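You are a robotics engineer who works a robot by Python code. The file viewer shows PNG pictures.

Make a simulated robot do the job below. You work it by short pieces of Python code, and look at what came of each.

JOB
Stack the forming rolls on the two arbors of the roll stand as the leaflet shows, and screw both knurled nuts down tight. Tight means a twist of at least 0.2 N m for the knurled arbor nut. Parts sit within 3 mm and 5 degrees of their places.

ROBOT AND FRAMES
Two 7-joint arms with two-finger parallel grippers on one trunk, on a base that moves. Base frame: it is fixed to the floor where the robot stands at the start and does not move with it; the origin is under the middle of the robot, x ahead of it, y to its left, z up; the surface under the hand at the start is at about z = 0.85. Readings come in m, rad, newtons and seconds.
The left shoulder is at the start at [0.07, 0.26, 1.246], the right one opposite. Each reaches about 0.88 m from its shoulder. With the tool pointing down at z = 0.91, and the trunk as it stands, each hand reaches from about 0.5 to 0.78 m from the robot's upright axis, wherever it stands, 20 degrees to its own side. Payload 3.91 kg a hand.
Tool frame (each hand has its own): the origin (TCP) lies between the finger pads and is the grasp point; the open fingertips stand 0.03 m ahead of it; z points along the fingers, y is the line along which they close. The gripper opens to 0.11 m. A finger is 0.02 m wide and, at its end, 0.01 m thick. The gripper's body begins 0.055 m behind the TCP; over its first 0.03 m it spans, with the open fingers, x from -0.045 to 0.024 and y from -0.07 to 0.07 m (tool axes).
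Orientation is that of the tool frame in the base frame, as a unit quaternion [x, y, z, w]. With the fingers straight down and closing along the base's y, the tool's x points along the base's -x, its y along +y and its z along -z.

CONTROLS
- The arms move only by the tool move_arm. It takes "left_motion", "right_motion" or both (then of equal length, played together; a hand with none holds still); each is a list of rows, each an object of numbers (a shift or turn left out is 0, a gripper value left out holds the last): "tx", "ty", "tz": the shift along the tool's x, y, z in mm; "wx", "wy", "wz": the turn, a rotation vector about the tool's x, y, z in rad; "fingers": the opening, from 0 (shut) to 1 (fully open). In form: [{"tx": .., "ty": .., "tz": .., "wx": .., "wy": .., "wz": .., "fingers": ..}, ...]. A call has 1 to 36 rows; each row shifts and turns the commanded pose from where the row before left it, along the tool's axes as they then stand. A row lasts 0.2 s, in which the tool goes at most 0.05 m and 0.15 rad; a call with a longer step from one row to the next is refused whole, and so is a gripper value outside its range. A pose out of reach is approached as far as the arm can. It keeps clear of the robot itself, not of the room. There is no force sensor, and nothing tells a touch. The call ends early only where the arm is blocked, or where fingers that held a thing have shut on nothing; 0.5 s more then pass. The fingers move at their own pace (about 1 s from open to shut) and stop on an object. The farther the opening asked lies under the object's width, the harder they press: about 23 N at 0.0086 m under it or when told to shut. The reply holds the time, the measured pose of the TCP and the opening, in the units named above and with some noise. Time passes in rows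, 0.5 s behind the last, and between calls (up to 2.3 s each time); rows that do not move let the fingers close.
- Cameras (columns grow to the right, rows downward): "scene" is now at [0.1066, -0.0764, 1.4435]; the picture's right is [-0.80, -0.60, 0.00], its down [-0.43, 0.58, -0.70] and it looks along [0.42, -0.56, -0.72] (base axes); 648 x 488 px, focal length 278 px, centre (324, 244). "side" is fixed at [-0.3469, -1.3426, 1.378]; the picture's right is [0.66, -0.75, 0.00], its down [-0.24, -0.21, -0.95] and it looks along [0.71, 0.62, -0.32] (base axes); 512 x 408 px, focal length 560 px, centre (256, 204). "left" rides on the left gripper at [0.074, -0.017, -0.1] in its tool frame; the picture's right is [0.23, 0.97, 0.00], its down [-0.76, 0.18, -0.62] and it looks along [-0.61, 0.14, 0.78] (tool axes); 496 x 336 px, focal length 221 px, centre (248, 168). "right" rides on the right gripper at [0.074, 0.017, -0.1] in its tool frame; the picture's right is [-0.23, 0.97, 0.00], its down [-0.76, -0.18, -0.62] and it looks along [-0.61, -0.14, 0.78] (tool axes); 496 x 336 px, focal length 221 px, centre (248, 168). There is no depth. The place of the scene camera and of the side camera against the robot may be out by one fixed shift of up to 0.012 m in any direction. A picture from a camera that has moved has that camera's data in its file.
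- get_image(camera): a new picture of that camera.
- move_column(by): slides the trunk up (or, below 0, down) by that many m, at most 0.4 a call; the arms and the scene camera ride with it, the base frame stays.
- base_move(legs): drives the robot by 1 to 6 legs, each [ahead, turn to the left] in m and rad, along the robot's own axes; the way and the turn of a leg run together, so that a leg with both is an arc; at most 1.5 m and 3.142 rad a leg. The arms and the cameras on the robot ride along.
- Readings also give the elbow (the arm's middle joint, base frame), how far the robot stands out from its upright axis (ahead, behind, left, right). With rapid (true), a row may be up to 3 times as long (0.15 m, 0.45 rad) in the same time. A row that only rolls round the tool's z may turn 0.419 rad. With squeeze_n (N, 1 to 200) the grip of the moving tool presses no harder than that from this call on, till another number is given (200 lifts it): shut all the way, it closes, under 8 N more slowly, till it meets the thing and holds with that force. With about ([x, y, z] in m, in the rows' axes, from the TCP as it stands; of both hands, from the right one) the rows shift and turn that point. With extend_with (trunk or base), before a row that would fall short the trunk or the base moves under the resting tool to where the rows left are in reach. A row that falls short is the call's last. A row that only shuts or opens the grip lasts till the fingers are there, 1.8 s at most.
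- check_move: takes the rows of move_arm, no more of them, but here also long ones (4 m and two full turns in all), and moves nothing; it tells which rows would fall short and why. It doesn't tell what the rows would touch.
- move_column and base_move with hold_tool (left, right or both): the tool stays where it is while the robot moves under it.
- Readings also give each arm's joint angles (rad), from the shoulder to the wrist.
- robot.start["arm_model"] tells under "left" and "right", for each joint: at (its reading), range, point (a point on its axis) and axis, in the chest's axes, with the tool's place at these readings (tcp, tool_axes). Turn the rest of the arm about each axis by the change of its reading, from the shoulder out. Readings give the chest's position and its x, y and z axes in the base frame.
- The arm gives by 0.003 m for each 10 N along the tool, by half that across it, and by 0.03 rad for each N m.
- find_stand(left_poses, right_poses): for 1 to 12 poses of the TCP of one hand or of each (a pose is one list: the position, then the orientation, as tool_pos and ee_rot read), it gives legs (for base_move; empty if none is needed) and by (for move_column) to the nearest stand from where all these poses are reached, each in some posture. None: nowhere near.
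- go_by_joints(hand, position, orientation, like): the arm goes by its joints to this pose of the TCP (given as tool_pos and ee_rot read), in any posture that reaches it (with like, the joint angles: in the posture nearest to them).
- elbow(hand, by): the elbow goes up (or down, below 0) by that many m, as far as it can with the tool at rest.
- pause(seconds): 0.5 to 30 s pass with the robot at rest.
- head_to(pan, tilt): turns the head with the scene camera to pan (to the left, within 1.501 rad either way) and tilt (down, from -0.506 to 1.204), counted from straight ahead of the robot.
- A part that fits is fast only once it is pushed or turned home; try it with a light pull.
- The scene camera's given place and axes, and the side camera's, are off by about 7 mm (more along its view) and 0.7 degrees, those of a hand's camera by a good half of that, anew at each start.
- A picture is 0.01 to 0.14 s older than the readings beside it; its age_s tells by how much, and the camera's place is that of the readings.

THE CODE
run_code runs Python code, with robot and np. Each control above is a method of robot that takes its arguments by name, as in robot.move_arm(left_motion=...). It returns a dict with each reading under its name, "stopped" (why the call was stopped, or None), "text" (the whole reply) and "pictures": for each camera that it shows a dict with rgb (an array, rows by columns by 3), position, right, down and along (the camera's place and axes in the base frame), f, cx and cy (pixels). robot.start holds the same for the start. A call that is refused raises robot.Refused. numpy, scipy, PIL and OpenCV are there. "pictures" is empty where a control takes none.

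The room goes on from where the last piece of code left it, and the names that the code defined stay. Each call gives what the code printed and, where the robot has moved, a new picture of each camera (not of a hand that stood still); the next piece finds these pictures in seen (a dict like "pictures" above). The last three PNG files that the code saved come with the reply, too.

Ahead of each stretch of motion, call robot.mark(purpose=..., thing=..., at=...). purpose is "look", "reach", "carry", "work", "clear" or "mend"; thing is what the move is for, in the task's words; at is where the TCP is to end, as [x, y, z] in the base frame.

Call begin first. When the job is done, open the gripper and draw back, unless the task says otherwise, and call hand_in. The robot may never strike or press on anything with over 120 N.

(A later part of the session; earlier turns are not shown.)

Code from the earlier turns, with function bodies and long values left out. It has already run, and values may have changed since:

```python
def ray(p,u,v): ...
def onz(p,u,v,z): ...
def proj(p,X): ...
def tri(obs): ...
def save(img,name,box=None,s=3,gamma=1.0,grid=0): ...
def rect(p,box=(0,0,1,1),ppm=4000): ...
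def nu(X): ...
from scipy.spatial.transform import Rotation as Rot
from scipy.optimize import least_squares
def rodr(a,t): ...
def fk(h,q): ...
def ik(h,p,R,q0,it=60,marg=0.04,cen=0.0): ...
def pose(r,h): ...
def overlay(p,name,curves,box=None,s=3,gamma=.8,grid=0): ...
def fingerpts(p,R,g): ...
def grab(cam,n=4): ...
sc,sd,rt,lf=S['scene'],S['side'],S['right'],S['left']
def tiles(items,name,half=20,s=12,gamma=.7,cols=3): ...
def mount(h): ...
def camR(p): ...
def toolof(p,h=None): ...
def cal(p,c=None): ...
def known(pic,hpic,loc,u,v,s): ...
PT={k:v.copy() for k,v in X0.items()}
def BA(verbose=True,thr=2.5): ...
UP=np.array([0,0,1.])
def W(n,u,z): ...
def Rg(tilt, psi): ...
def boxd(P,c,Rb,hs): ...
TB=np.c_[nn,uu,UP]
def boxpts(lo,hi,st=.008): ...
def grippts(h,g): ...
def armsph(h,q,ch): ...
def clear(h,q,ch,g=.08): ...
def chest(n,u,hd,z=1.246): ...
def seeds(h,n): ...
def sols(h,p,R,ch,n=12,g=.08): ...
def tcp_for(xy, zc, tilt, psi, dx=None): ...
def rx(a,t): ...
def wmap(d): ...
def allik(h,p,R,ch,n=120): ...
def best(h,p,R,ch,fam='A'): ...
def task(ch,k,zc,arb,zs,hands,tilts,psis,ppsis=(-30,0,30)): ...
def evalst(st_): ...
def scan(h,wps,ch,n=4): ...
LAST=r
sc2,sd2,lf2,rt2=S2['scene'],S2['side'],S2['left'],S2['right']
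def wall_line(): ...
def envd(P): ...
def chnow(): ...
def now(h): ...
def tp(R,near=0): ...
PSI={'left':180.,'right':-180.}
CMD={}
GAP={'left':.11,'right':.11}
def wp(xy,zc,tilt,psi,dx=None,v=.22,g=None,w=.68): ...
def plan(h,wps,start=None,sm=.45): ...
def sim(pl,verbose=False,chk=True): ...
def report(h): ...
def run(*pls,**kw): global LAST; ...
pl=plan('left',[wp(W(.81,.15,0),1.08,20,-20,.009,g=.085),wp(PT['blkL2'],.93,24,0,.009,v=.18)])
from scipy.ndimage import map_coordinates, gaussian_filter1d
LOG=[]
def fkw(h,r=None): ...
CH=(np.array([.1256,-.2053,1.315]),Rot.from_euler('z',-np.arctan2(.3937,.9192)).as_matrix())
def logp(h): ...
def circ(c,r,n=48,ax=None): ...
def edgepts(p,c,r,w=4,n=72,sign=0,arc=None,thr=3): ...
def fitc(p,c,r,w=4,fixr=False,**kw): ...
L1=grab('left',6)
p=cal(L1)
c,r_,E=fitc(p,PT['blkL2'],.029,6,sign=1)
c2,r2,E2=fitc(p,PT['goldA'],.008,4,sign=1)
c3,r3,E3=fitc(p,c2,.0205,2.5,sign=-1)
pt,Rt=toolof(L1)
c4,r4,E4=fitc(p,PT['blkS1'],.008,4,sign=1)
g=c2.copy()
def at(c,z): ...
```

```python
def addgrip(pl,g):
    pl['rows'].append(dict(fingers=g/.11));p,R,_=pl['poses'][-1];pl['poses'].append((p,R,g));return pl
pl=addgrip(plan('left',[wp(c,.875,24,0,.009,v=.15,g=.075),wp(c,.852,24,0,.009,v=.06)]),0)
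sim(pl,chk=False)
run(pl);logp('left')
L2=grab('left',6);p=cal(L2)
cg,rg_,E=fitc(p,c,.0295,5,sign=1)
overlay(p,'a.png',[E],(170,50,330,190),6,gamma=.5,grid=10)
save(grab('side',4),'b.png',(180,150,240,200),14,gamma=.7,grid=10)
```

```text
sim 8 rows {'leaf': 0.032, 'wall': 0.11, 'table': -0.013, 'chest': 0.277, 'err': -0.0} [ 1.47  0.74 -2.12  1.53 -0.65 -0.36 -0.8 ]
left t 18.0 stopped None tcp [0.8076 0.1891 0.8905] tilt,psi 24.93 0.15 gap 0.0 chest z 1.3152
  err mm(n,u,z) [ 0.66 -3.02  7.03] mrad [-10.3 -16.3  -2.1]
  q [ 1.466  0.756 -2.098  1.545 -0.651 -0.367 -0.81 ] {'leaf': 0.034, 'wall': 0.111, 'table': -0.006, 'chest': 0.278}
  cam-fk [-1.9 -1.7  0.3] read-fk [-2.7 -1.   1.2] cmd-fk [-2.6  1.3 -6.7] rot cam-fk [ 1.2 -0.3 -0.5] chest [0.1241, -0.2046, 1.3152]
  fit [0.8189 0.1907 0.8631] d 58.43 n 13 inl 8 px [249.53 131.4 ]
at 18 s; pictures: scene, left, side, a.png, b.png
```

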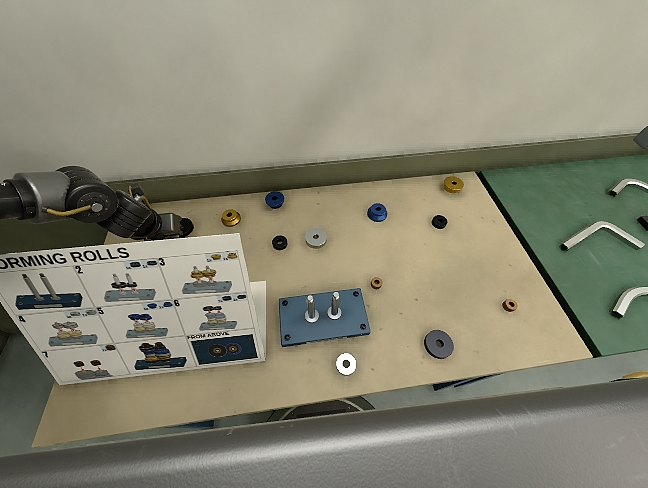

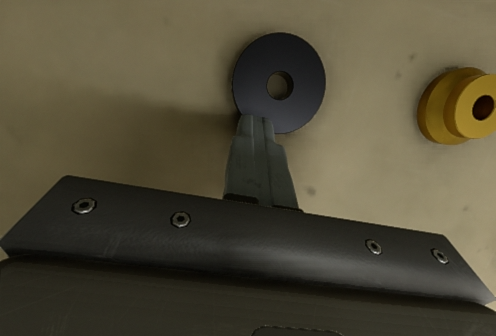

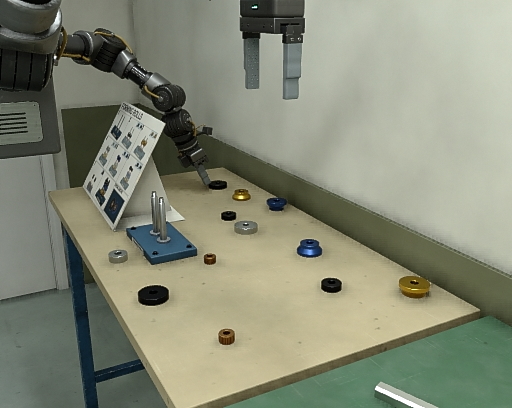

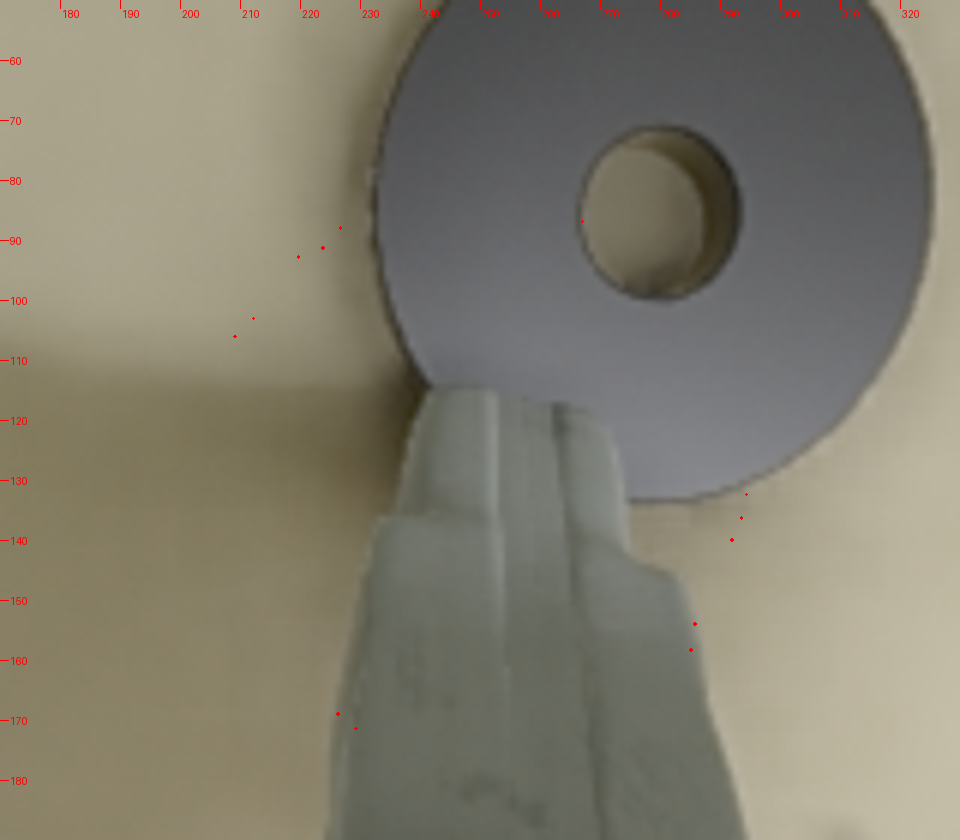

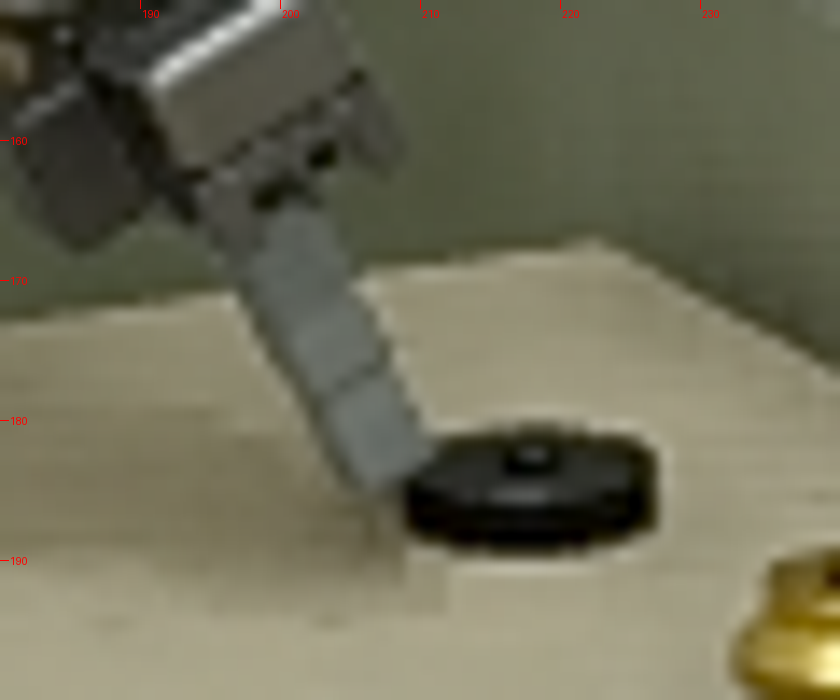

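```python
c,r_,E=fitc(p,onz(p,280,85.5,.863),.008,3)
c,r_,E=fitc(p,c,.0295,3,sign=1)
robot.mark(purpose='mend',thing='large black forming roll',at=list(tcp_for(c,.852,24,0,.009)[0]))
GAP['left']=.08
w0=dict(p=CMD['left'][0]+[0,0,.018],t=24,s=0,v=.05,g=.081,w=.6)
pl=plan('left',[w0,dict(wp(c,.870,24,0,.009,v=.06),T=.6),wp(c,.852,24,0,.009,v=.05)],start=CMD['left'],sm=.3)
run(pl);logp('left')
L3=grab('left',6);p=cal(L3)
cg,rg_,E=fitc(p,c,.0295,8,sign=1)
overlay(p,'a.png',[E],(170,50,330,190),6,gamma=.5,grid=10)
save(grab('side',4),'b.png',(180,150,240,200),14,gamma=.7,grid=10)
```

```text
fit [0.8499 0.1776 0.863 ] d 16.82 n 72 inl 63 px [280.6   86.08]
  fit [0.8496 0.1781 0.863 ] d 59.29 n 64 inl 61 px [279.61  86.31]
left t 20.1 stopped None tcp [0.8383 0.1786 0.8838] tilt,psi 24.25 -0.13 gap 0.0811 chest z 1.3149
  err mm(n,u,z) [0.82 0.46 0.31] mrad [ 2.9 -4.3 -1.1]
  q [ 1.456  0.661 -2.103  1.398 -0.661 -0.291 -0.813] {'leaf': 0.048, 'wall': 0.077, 'table': -0.014, 'chest': 0.269}
  cam-fk [-0.9 -0.5  0.4] read-fk [-0.3  0.7  0.4] cmd-fk [-1.7 -1.   0.1] rot cam-fk [ 1.6 -2.5  0.7] chest [0.1261, -0.2054, 1.3149]
  fit [0.8496 0.1728 0.863 ] d 59.68 n 46 inl 26 px [263.06 134.52]
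at 20 s; pictures: scene, left, side, a.png, b.png
```

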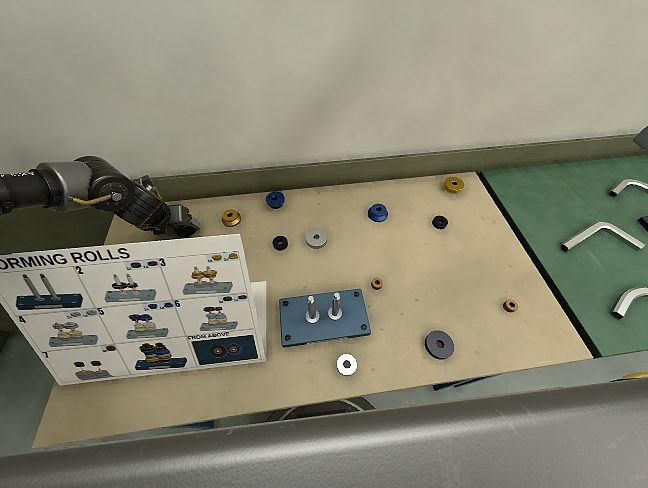

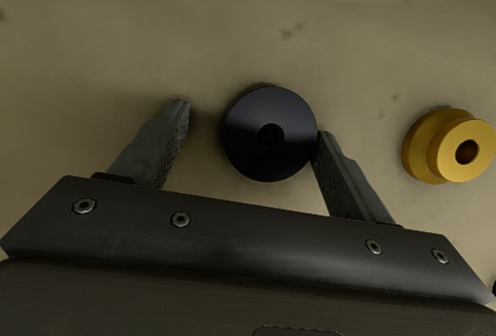

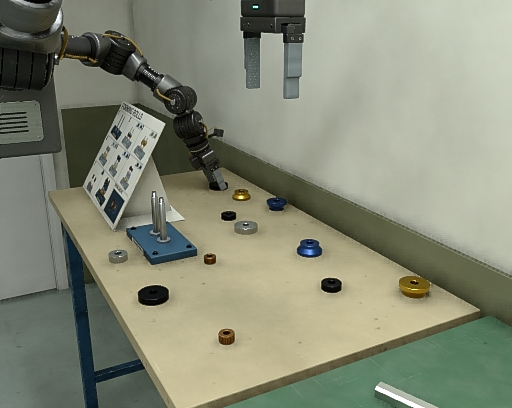

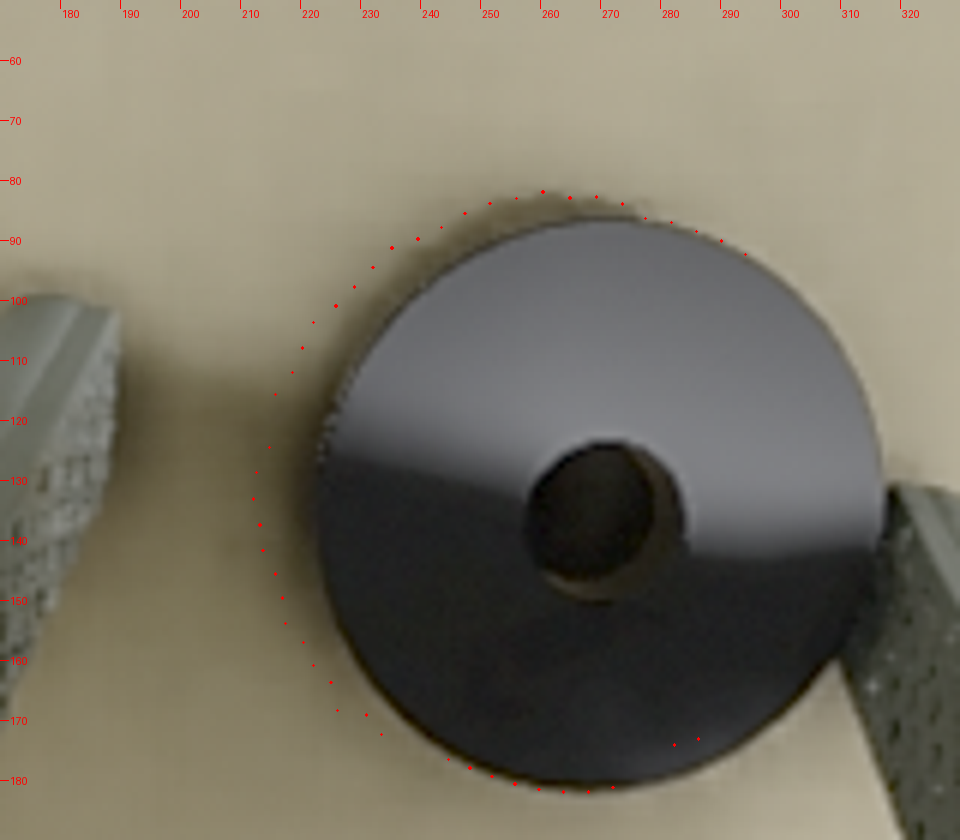

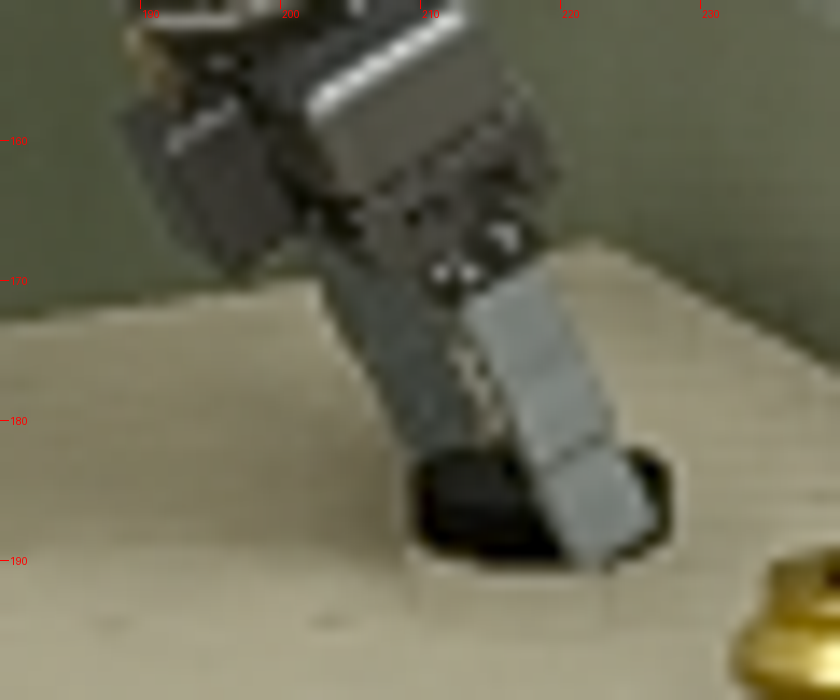

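```python
c,r_,E=fitc(p,onz(p,270.7,136.5,.863),.0295,2.5,sign=1,arc=[(170,10)])
pn,Rn=toolof(L3)
tgt=tcp_for(c,.852,24,0,.0085)[0]
d=tgt-pn;d[2]=0;print(TB.T@d)
pl=plan('left',[dict(p=CMD['left'][0]+d,t=24,s=0,v=.05,g=None,w=.6)],start=CMD['left'],sm=.2)
run(pl)
def grip(h,g,**kw):
    global LAST
    LAST=robot.move_arm(**{h+'_motion':[dict(fingers=g/.11)]},**kw);GAP[h]=g;report(h)
grip('left',0);logp('left')
L4=grab('left',6);p=cal(L4)
cg,rg_,E=fitc(p,c,.0295,3,sign=1,arc=[(300,60),(120,240)])
overlay(p,'a.png',[E],(170,50,330,190),6,gamma=.5,grid=10)
save(grab('side',4),'b.png',(180,150,240,200),14,gamma=.7,grid=10)
```

```text
fit [0.8492 0.1677 0.863 ] d 59.07 n 34 inl 32 px [270.83 136.89]
[-0.00071424 -0.01092465  0.        ]
left t 21.0 stopped None tcp [0.8362 0.1687 0.8835] tilt,psi 24.11 -0.18 gap 0.0811 chest z 1.3149
  err mm(n,u,z) [-0.63  1.47  0.01] mrad [ 0.7 -2.  -2.9]
  q [ 1.454  0.644 -2.096  1.408 -0.674 -0.307 -0.794] {'leaf': 0.049, 'wall': 0.078, 'table': -0.014, 'chest': 0.267}
left t 22.1 stopped None tcp [0.8372 0.1686 0.8836] tilt,psi 24.13 -0.14 gap 0.0589 chest z 1.3149
  err mm(n,u,z) [0.36 1.42 0.18] mrad [ 2.  -2.3 -1.6]
  q [ 1.454  0.648 -2.094  1.41  -0.675 -0.307 -0.794] {'leaf': 0.049, 'wall': 0.079, 'table': -0.013, 'chest': 0.267}
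  cam-fk [-0.5 -0.3 -0.2] read-fk [-0.8  0.7  1.1] cmd-fk [-0.9 -1.7 -0.3] rot cam-fk [ 1.9 -0.8  0.1] chest [0.126, -0.2055, 1.3149]
  fit [0.8489 0.1687 0.863 ] d 58.95 n 50 inl 50 px [253.91 131.8 ]
at 22 s; pictures: scene, left, side, a.png, b.png
```

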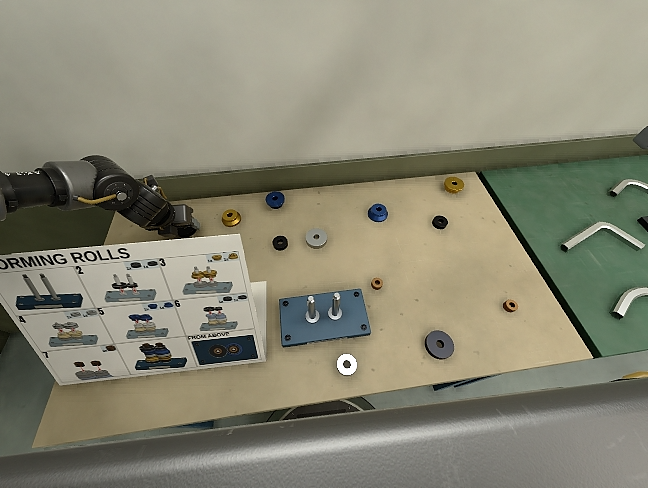

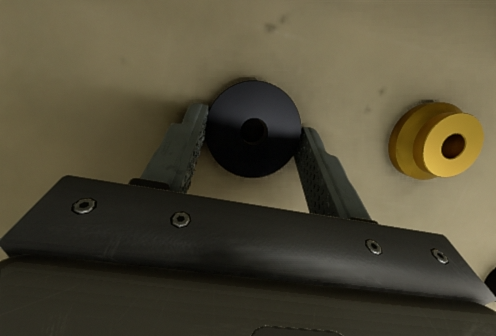

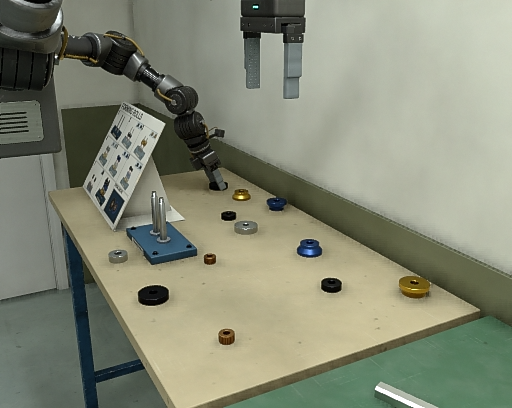

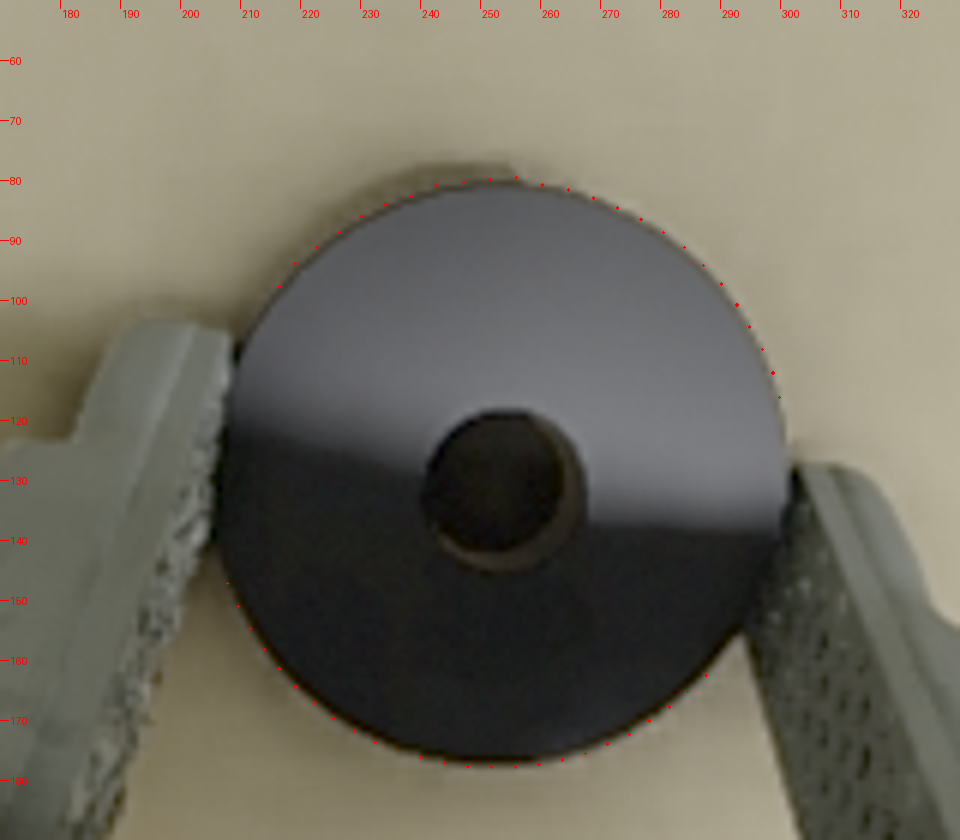

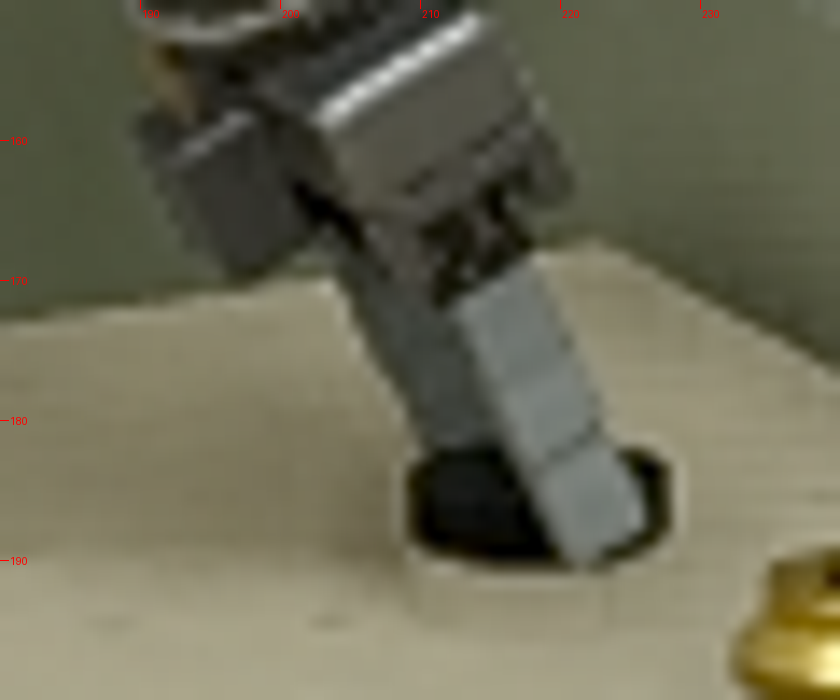

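```python
HELD={}
def sethold(h,pic,c):
    pn,Rn=toolof(pic);HELD[h]=(Rn.T@(c-pn),Rn.T@UP);print('held',np.round(HELD[h][0]*1000,2),np.round(HELD[h][1],3))
sethold('left',L4,cg)
A_L=PT['arbL']+W(.001,.002,0)
pl=plan('left',[wp(cg,.90,24,0,.0085,v=.12),wp(W(.83,.10,0),.99,24,-5,.0085),wp(W(.78,-.15,0),1.01,24,-15,.0085),wp(W(.68,-.205,0),1.01,24,-20,.0085),wp(W(.58,-.19,0),1.005,24,-24,.0085,v=.18),wp(A_L,.992,24,-26,.0085,v=.1)],start=CMD['left'])
sim(pl,True);
```

```text
held [ 2.29 -0.04 23.65] [ 0.409 -0.002 -0.913]
[0.8369 0.1674 0.8891] [ 1.47  0.65 -2.09  1.43 -0.69 -0.31 -0.78] {'leaf': 0.052, 'wall': 0.08, 'table': -0.008, 'chest': 0.268, 'err': -0.0}
[0.8371 0.1679 0.9045] [ 1.5   0.66 -2.08  1.46 -0.72 -0.31 -0.77] {'leaf': 0.062, 'wall': 0.08, 'table': 0.008, 'chest': 0.27, 'err': -0.0}
[0.8356 0.1625 0.93  ] [ 1.55  0.68 -2.07  1.51 -0.78 -0.31 -0.74] {'leaf': 0.079, 'wall': 0.081, 'table': 0.033, 'chest': 0.272, 'err': -0.0}
[0.8311 0.1463 0.9605] [ 1.61  0.67 -2.06  1.58 -0.85 -0.31 -0.69] {'leaf': 0.086, 'wall': 0.085, 'table': 0.064, 'chest': 0.272, 'err': -0.0}
[0.8241 0.1207 0.9933] [ 1.67  0.65 -2.03  1.66 -0.92 -0.3  -0.63] {'leaf': 0.089, 'wall': 0.092, 'table': 0.097, 'chest': 0.27, 'err': -0.0}
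[0.8164 0.0885 1.0158] [ 1.71  0.6  -2.01  1.72 -0.99 -0.3  -0.55] {'leaf': 0.093, 'wall': 0.1, 'table': 0.119, 'chest': 0.264, 'err': -0.0}
[0.8082 0.0495 1.0256] [ 1.72  0.53 -1.99  1.75 -1.03 -0.3  -0.48] {'leaf': 0.093, 'wall': 0.108, 'table': 0.129, 'chest': 0.257, 'err': -0.0}
[0.7997 0.007  1.0291] [ 1.72  0.44 -1.97  1.75 -1.06 -0.31 -0.41] {'leaf': 0.09, 'wall': 0.117, 'table': 0.132, 'chest': 0.248, 'err': -0.0}
[ 0.7911 -0.0355  1.0325] [ 1.72  0.35 -1.95  1.74 -1.08 -0.31 -0.35] {'leaf': 0.086, 'wall': 0.125, 'table': 0.136, 'chest': 0.239, 'err': -0.0}
[ 0.7826 -0.078   1.0359] [ 1.72  0.25 -1.93  1.72 -1.11 -0.3  -0.3 ] {'leaf': 0.084, 'wall': 0.134, 'table': 0.139, 'chest': 0.229, 'err': -0.0}
[ 0.772  -0.119   1.0391] [ 1.72  0.16 -1.92  1.69 -1.13 -0.29 -0.26] {'leaf': 0.086, 'wall': 0.144, 'table': 0.142, 'chest': 0.221, 'err': -0.0}
[ 0.7501 -0.1517  1.041 ] [ 1.73  0.08 -1.9   1.71 -1.16 -0.3  -0.2 ] {'leaf': 0.075, 'wall': 0.165, 'table': 0.144, 'chest': 0.214, 'err': -0.0}
[ 0.7161 -0.1756  1.0415] [ 1.73  0.02 -1.88  1.78 -1.2  -0.32 -0.1 ] {'leaf': 0.056, 'wall': 0.198, 'table': 0.145, 'chest': 0.209, 'err': -0.0}
[ 0.6785 -0.191   1.0411] [ 1.73 -0.03 -1.87  1.87 -1.24 -0.35  0.02] {'leaf': 0.051, 'wall': 0.234, 'table': 0.144, 'chest': 0.204, 'err': -0.0}
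[ 0.6422 -0.1957  1.04  ] [ 1.74 -0.08 -1.86  1.97 -1.28 -0.38  0.14] {'leaf': 0.057, 'wall': 0.27, 'table': 0.143, 'chest': 0.192, 'err': -0.0}
[ 0.6071 -0.1912  1.0383] [ 1.74 -0.12 -1.87  2.09 -1.32 -0.41  0.27] {'leaf': 0.057, 'wall': 0.279, 'table': 0.142, 'chest': 0.157, 'err': -0.0}
[ 0.5772 -0.1841  1.0358] [ 1.75 -0.16 -1.88  2.19 -1.36 -0.43  0.4 ] {'leaf': 0.059, 'wall': 0.283, 'table': 0.139, 'chest': 0.126, 'err': -0.0}
[ 0.5555 -0.1744  1.0321] [ 1.75 -0.19 -1.89  2.27 -1.38 -0.46  0.51] {'leaf': 0.06, 'wall': 0.286, 'table': 0.135, 'chest': 0.103, 'err': -0.0}
[ 0.5402 -0.1633  1.0276] [ 1.75 -0.21 -1.92  2.34 -1.4  -0.49  0.59] {'leaf': 0.057, 'wall': 0.289, 'table': 0.131, 'chest': 0.087, 'err': -0.0}
[ 0.5302 -0.1558  1.0246] [ 1.75 -0.23 -1.93  2.39 -1.42 -0.51  0.66] {'leaf': 0.055, 'wall': 0.291, 'table': 0.128, 'chest': 0.076, 'err': -0.0}
[ 0.5266 -0.153   1.0235] [ 1.75 -0.24 -1.94  2.4  -1.42 -0.52  0.68] {'leaf': 0.054, 'wall': 0.292, 'table': 0.127, 'chest': 0.072, 'err': -0.0}
sim 21 rows {'leaf': 0.051, 'wall': 0.08, 'table': -0.008, 'chest': 0.072, 'err': -0.0} [ 1.75 -0.24 -1.94  2.4  -1.42 -0.52  0.68]
every row is in reach
at 22 s; pictures: scene, side
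```

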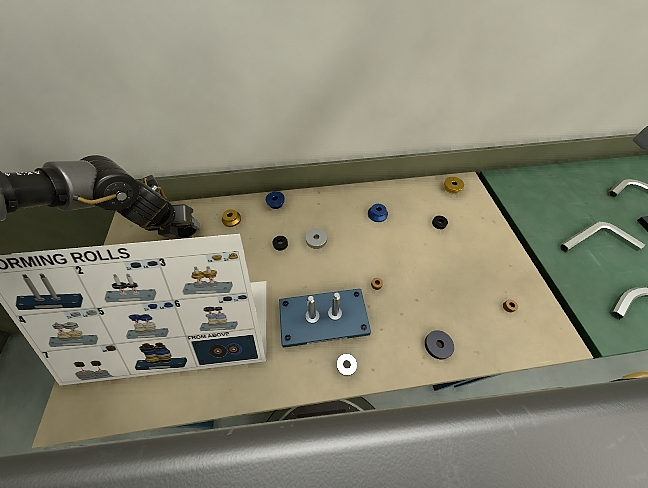

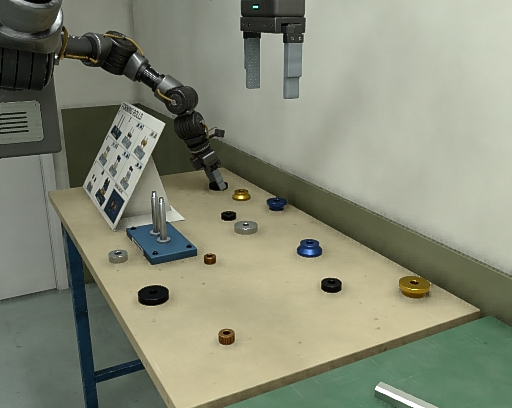

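```python
wps=[wp(cg,.90,24,0,.0085,v=.12),wp(W(.83,.10,0),.99,24,-5,.0085),wp(W(.78,-.15,0),1.01,24,-15,.0085),wp(W(.68,-.205,0),1.01,24,-20,.0085),wp(W(.58,-.19,0),1.005,24,-24,.0085,v=.18),wp(A_L,.992,24,-26,.0085,v=.1)]
pl2=plan('left',wps+[wp(A_L,.871,24,-26,.0085,v=.1)],start=CMD['left'])
import io,contextlib
b=io.StringIO()
with contextlib.redirect_stdout(b): ck=sim(pl2,True)
print('\n'.join(b.getvalue().split('\n')[-11:]))
if 'every row' in ck['text']:
    robot.mark(purpose='carry',thing='large black forming roll',at=list(tcp_for(A_L,.871,24,-26,.0085)[0]))
    run(plan('left',wps,start=CMD['left']));logp('left')
    L5=grab('left',6);p=cal(L5);pn,Rn=toolof(L5);hc=pn+Rn@HELD['left'][0]
    overlay(p,'a.png',[circ(hc,.0295),np.array([PT[k] for k in ['arbL','arbR','scr1','scr2','scr3','scr4','nut1']])],(120,0,440,210),4,gamma=.6,grid=10)
    save(grab('side',4),'b.png',(125,160,195,220),12,gamma=.7,grid=10)
```

```text
[ 0.5297 -0.1554  1.0159] [ 1.73 -0.24 -1.96  2.38 -1.42 -0.53  0.65] {'leaf': 0.053, 'wall': 0.29, 'table': 0.119, 'chest': 0.076, 'err': -0.0}
[ 0.5266 -0.153   0.9991] [ 1.68 -0.25 -2.    2.36 -1.42 -0.58  0.66] {'leaf': 0.047, 'wall': 0.29, 'table': 0.102, 'chest': 0.075, 'err': -0.0}
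[ 0.5266 -0.153   0.9793] [ 1.63 -0.25 -2.04  2.32 -1.42 -0.64  0.63] {'leaf': 0.042, 'wall': 0.289, 'table': 0.083, 'chest': 0.078, 'err': -0.0}
[ 0.5266 -0.153   0.9594] [ 1.57 -0.25 -2.08  2.28 -1.41 -0.69  0.59] {'leaf': 0.036, 'wall': 0.288, 'table': 0.063, 'chest': 0.08, 'err': -0.0}
[ 0.5266 -0.153   0.9395] [ 1.52 -0.24 -2.12  2.24 -1.39 -0.73  0.55] {'leaf': 0.03, 'wall': 0.288, 'table': 0.043, 'chest': 0.086, 'err': -0.0}
[ 0.5266 -0.153   0.9202] [ 1.47 -0.23 -2.15  2.19 -1.37 -0.78  0.49] {'leaf': 0.025, 'wall': 0.289, 'table': 0.024, 'chest': 0.091, 'err': -0.0}
[ 0.5266 -0.153   0.9072] [ 1.44 -0.22 -2.17  2.16 -1.35 -0.8   0.45] {'leaf': 0.021, 'wall': 0.29, 'table': 0.011, 'chest': 0.094, 'err': -0.0}
[ 0.5266 -0.153   0.9025] [ 1.43 -0.21 -2.17  2.14 -1.34 -0.81  0.43] {'leaf': 0.02, 'wall': 0.29, 'table': 0.006, 'chest': 0.095, 'err': -0.0}
sim 27 rows {'leaf': 0.02, 'wall': 0.08, 'table': -0.007, 'chest': 0.075, 'err': -0.0} [ 1.43 -0.21 -2.17  2.14 -1.34 -0.81  0.43]
every row is in reach

left t 26.7 stopped None tcp [ 0.5262 -0.1521  1.0222] tilt,psi 24.1 -26.11 gap 0.0589 chest z 1.3168
  err mm(n,u,z) [-0.41  0.98 -1.23] mrad [ 2.5 -3.1 -0.2]
  q [ 1.845 -0.286 -2.039  2.402 -1.264 -0.538  0.675] {'leaf': 0.054, 'wall': 0.304, 'table': 0.127, 'chest': 0.072}
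  cam-fk [ 0.2 -1.   0.6] read-fk [-0.2 -0.6  1.8] cmd-fk [ 0.6 -2.   1.8] rot cam-fk [ 0.3 -1.2  1.3] chest [0.1251, -0.2054, 1.3168]
at 27 s; pictures: scene, left, side, a.png, b.png
```

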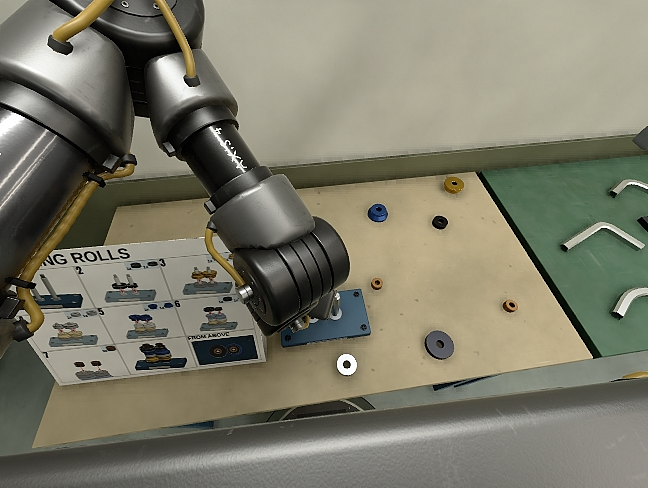

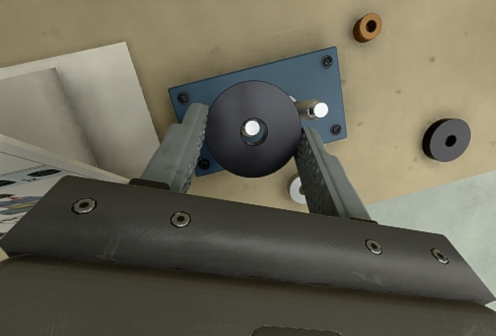

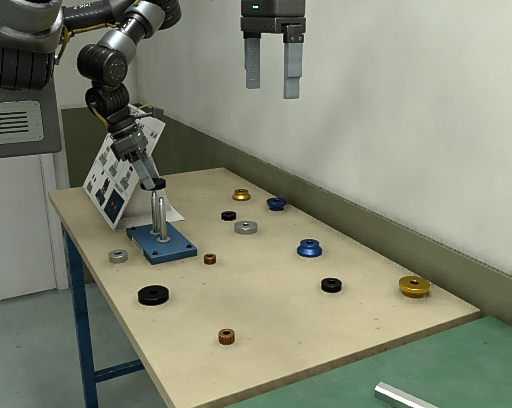

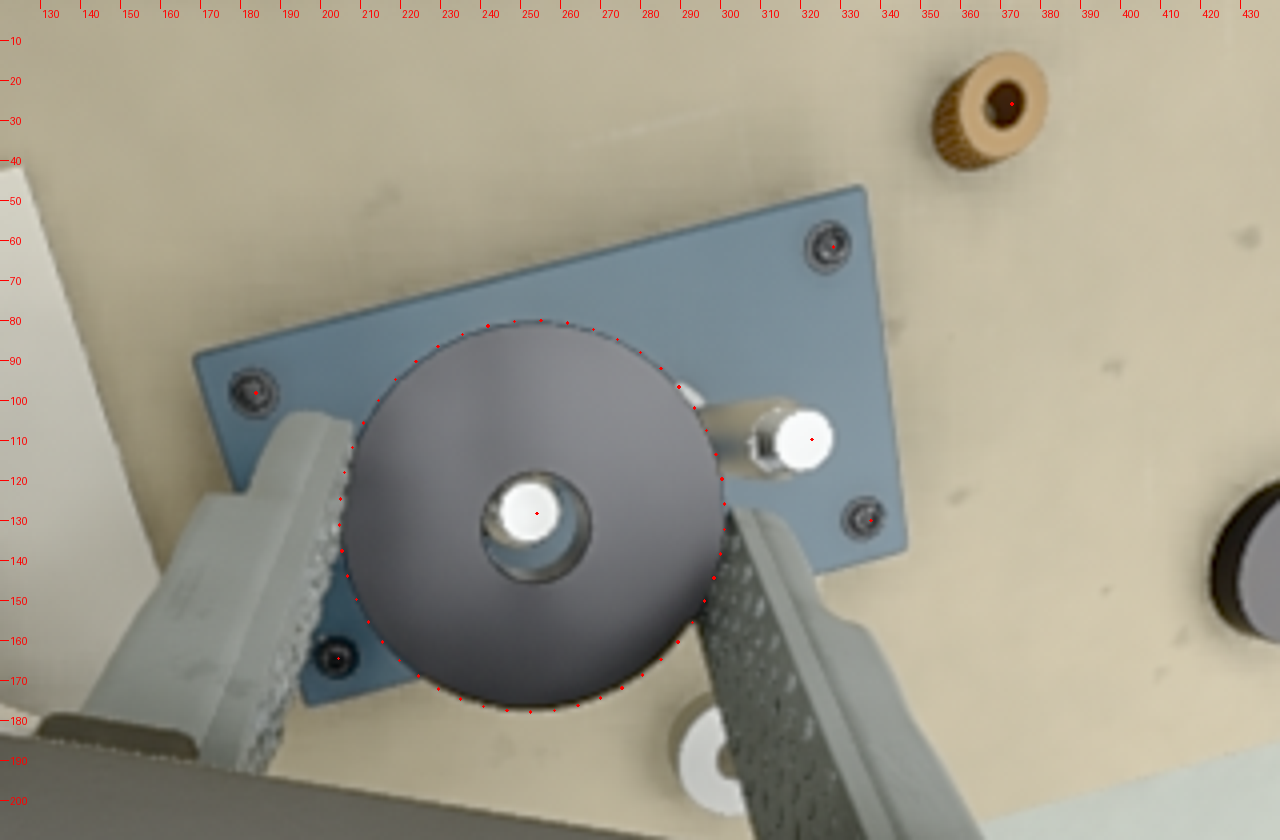

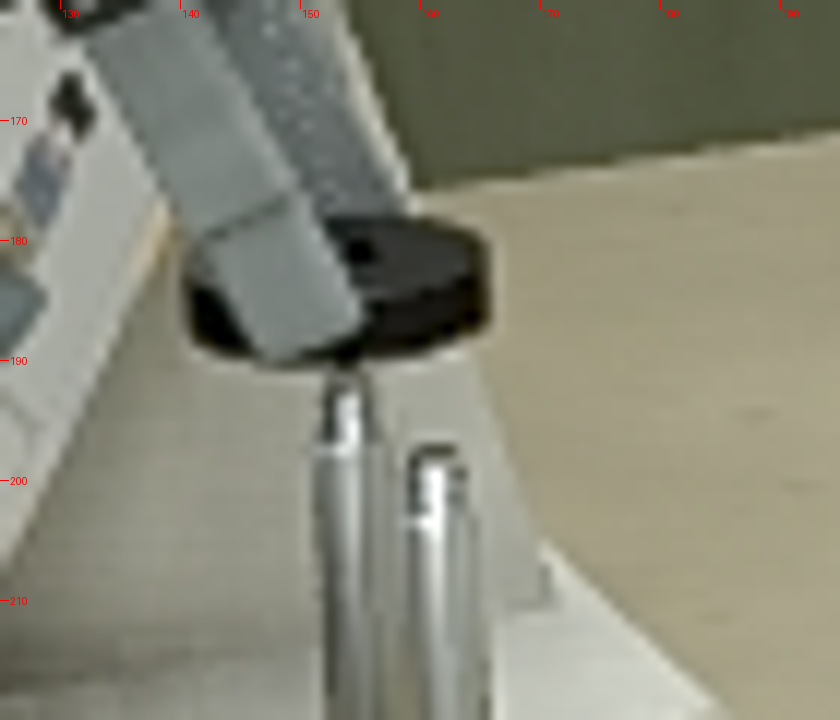

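```python
tL,rL,E1=fitc(p,onz(p,252.3,127.8,.9766),.0055,2,sign=-1)
tR,rR,E2=fitc(p,onz(p,320.7,109.8,.9766),.0055,2,sign=-1)
hb,rb,E3=fitc(p,hc,.0084,2,sign=1)
ho,ro,E4=fitc(p,hc,.0295,2)
print('offset',np.round(TB.T@(tL-hc)*1000,2),np.round(TB.T@(tL-hb)*1000,2),np.linalg.norm(tL-tR))
overlay(p,'a.png',[E1,E2,E3,(circ(at(tR,.96),.0075,24),(0,255,0)),(circ(hb-[0,0,.013],rb,24),(0,0,255)),(circ(at(tR,.869),.015,24),(0,255,0))],(230,85,340,155),12,gamma=.8,grid=10)
```

```text
fit [ 0.5365 -0.1588  0.9766] d 10.41 n 72 inl 72 px [252.34 128.  ]
  fit [ 0.5366 -0.2103  0.9766] d 10.42 n 72 inl 72 px [321.04 110.13]
  fit [ 0.5365 -0.1571  1.0016] d 17.48 n 72 inl 71 px [254.02 132.24]
  fit [ 0.5367 -0.1569  1.0016] d 58.79 n 72 inl 58 px [253.66 131.89]
offset [ -0.24  -1.74 -24.98] [  0.03  -1.74 -24.98] 0.0514372677601122
at 27 s; pictures: a.png
```

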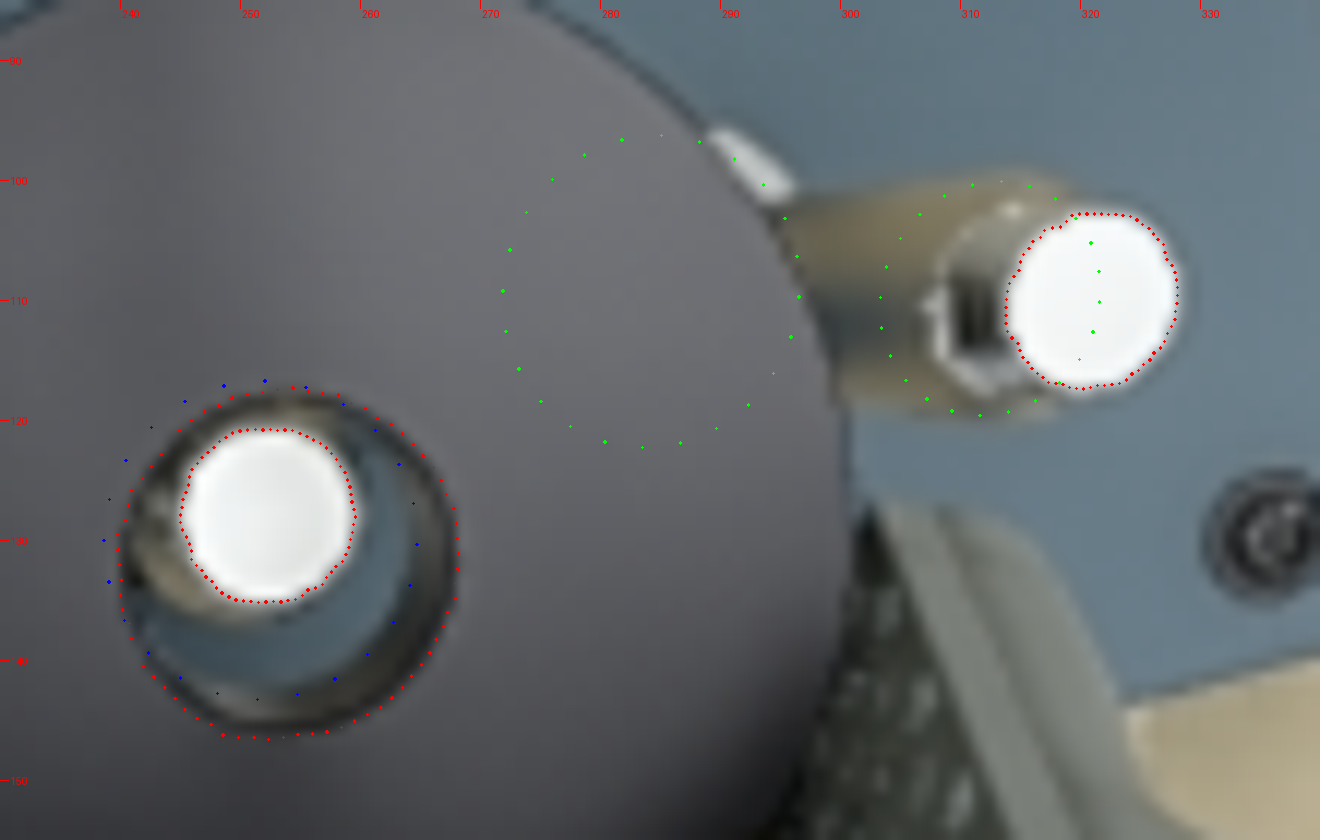

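```python
def rel(h,ds,v=.05,sm=.25,g=None):
    p0,R0=CMD[h];t,s=tp(R0,PSI[h]);dR=Rot.from_matrix(R0@Rg(t,s).T).as_rotvec();vs=np.broadcast_to(v,len(ds))
    return plan(h,[dict(p=p0+np.array(d),t=t,s=s,v=vv,g=g,w=.6,dR=dR) for d,vv in zip(ds,vs)],start=CMD[h],sm=sm)
d=tL-(hc+ho)/2;d[2]=0
run(rel('left',[d+[0,0,-.006],d+[0,0,-.022]],.04));logp('left')
L6=grab('left',6);p=cal(L6);pn,Rn=toolof(L6);hc=pn+Rn@HELD['left'][0]
tL2,rL,E1=fitc(p,at(hc,.9766),.0052,3,sign=-1)
ho,ro,E4=fitc(p,hc,.0295,2)
print('offset',np.round(TB.T@(tL2-ho)*1000,2))
overlay(p,'a.png',[E1,E4],(190,70,350,190),7,gamma=.8,grid=10)
```

```text
left t 28.0 stopped None tcp [ 0.526  -0.1542  1.0008] tilt,psi 24.01 -26.2 gap 0.0589 chest z 1.3168
  err mm(n,u,z) [-0.32  0.68 -0.72] mrad [ 4.4 -2.4 -1.2]
  q [ 1.784 -0.298 -2.087  2.36  -1.265 -0.588  0.653] {'leaf': 0.049, 'wall': 0.301, 'table': 0.105, 'chest': 0.075}
  cam-fk [-0.6 -1.1  0.4] read-fk [-0.2 -0.7 -0.1] cmd-fk [-0.3 -1.8  1.1] rot cam-fk [ 2.4 -0.4 -0.7] chest [0.1252, -0.2055, 1.3168]
  fit [ 0.5358 -0.1593  0.9766] d 10.52 n 72 inl 72 px [253.81 132.5 ]
  fit [ 0.5366 -0.159   0.9801] d 58.80 n 72 inl 57 px [253.64 131.94]
offset [-0.81 -0.32 -3.48]
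at 28 s; pictures: scene, left, side, a.png
```

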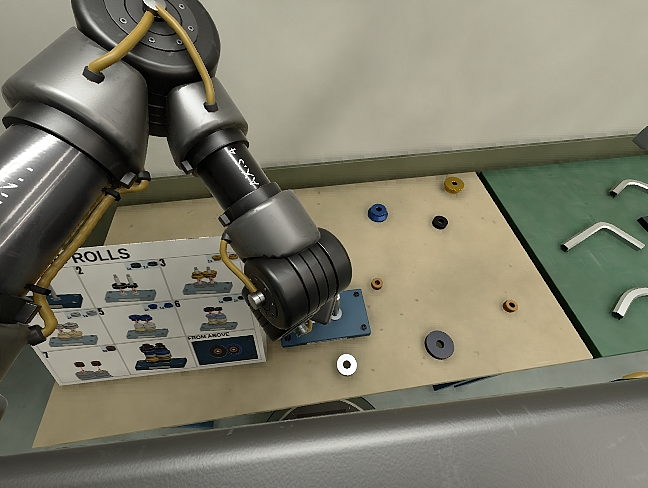

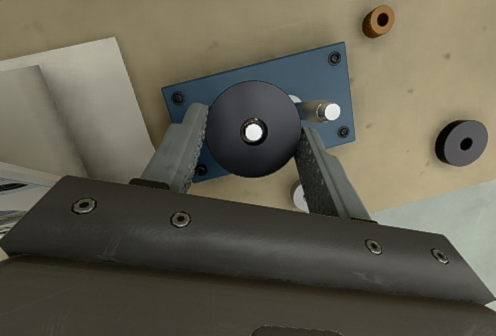

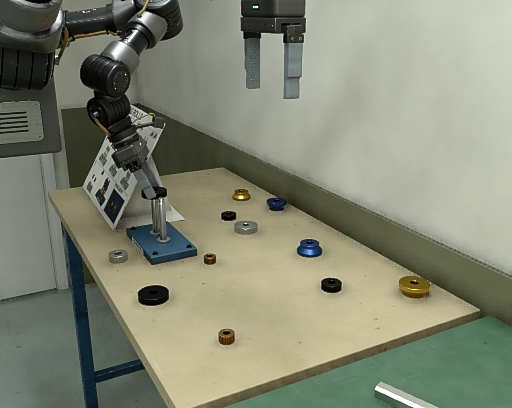

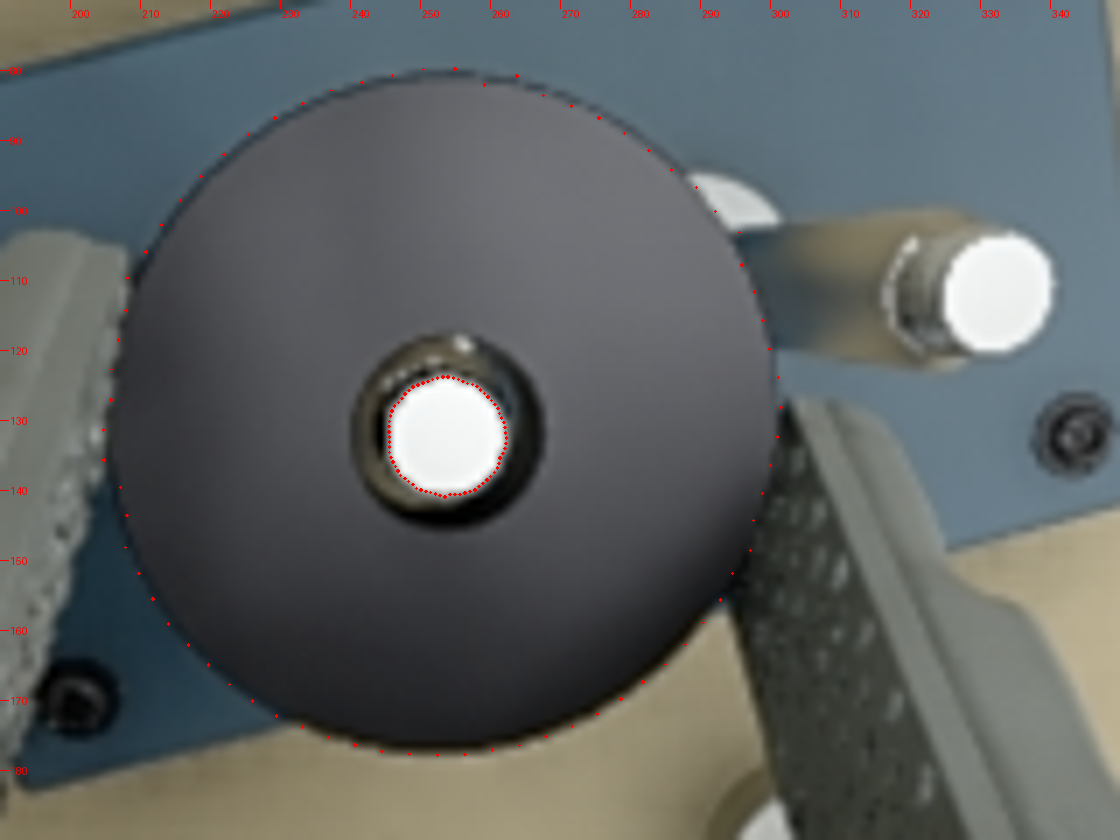

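```python
print('collar',nu(tri([(cal(sc),298,272.3),(cal(sd),163.8,239.2),(cal(sc2),335,313),(cal(rt),309,49.3)])[0]))
print('plate',nu(tri([(cal(sc2),360.8,288.8),(cal(sd),196.8,248.8),(cal(rt),264,72.5),(cal(L5),335.8,46)])[0]))
d=tL2-ho;d[2]=0
run(rel('left',[d+[0,0,-.002],d+[0,0,-.014],d+[0,0,-.06]],[.015,.025,.06]));logp('left')
L7=grab('left',6);p=cal(L7);pn,Rn=toolof(L7);hc=pn+Rn@HELD['left'][0]
tL3,rL,E1=fitc(p,at(hc,.9766),.0052,4,sign=-1)
ho,ro,E4=fitc(p,hc,.0295,2)
print('offset',np.round(TB.T@(tL3-ho)*1000,2))
overlay(p,'a.png',[E1,E4],(190,70,350,190),7,gamma=.8,grid=10)
save(grab('side',4),'b.png',(110,160,210,270),9,gamma=.7,grid=10)
```

```text
collar [ 0.5362 -0.2116  0.8744]
plate [ 0.59   -0.2839  0.8665]
left t 30.1 stopped None tcp [ 0.5247 -0.1537  0.9394] tilt,psi 24.04 -26.23 gap 0.0589 chest z 1.3168
  err mm(n,u,z) [-0.88  1.51 -2.1 ] mrad [ 2.8 -2.1 -2.6]
  q [ 1.611 -0.3   -2.211  2.239 -1.244 -0.721  0.559] {'leaf': 0.032, 'wall': 0.296, 'table': 0.045, 'chest': 0.085}
  cam-fk [-1.1 -0.7 -0.4] read-fk [ 0.8 -0.6 -0.2] cmd-fk [-0.2 -2.2  1.7] rot cam-fk [-0.3 -0.8 -2.3] chest [0.1251, -0.2053, 1.3168]
  fit [ 0.5351 -0.1587  0.9766] d 9.94 n 72 inl 72 px [272.4  148.88]
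  fit [ 0.535  -0.1586  0.9187] d 58.68 n 71 inl 54 px [253.75 132.31]
offset [ 0.12 -0.11 57.9 ]
at 30 s; pictures: scene, left, side, a.png, b.png
```

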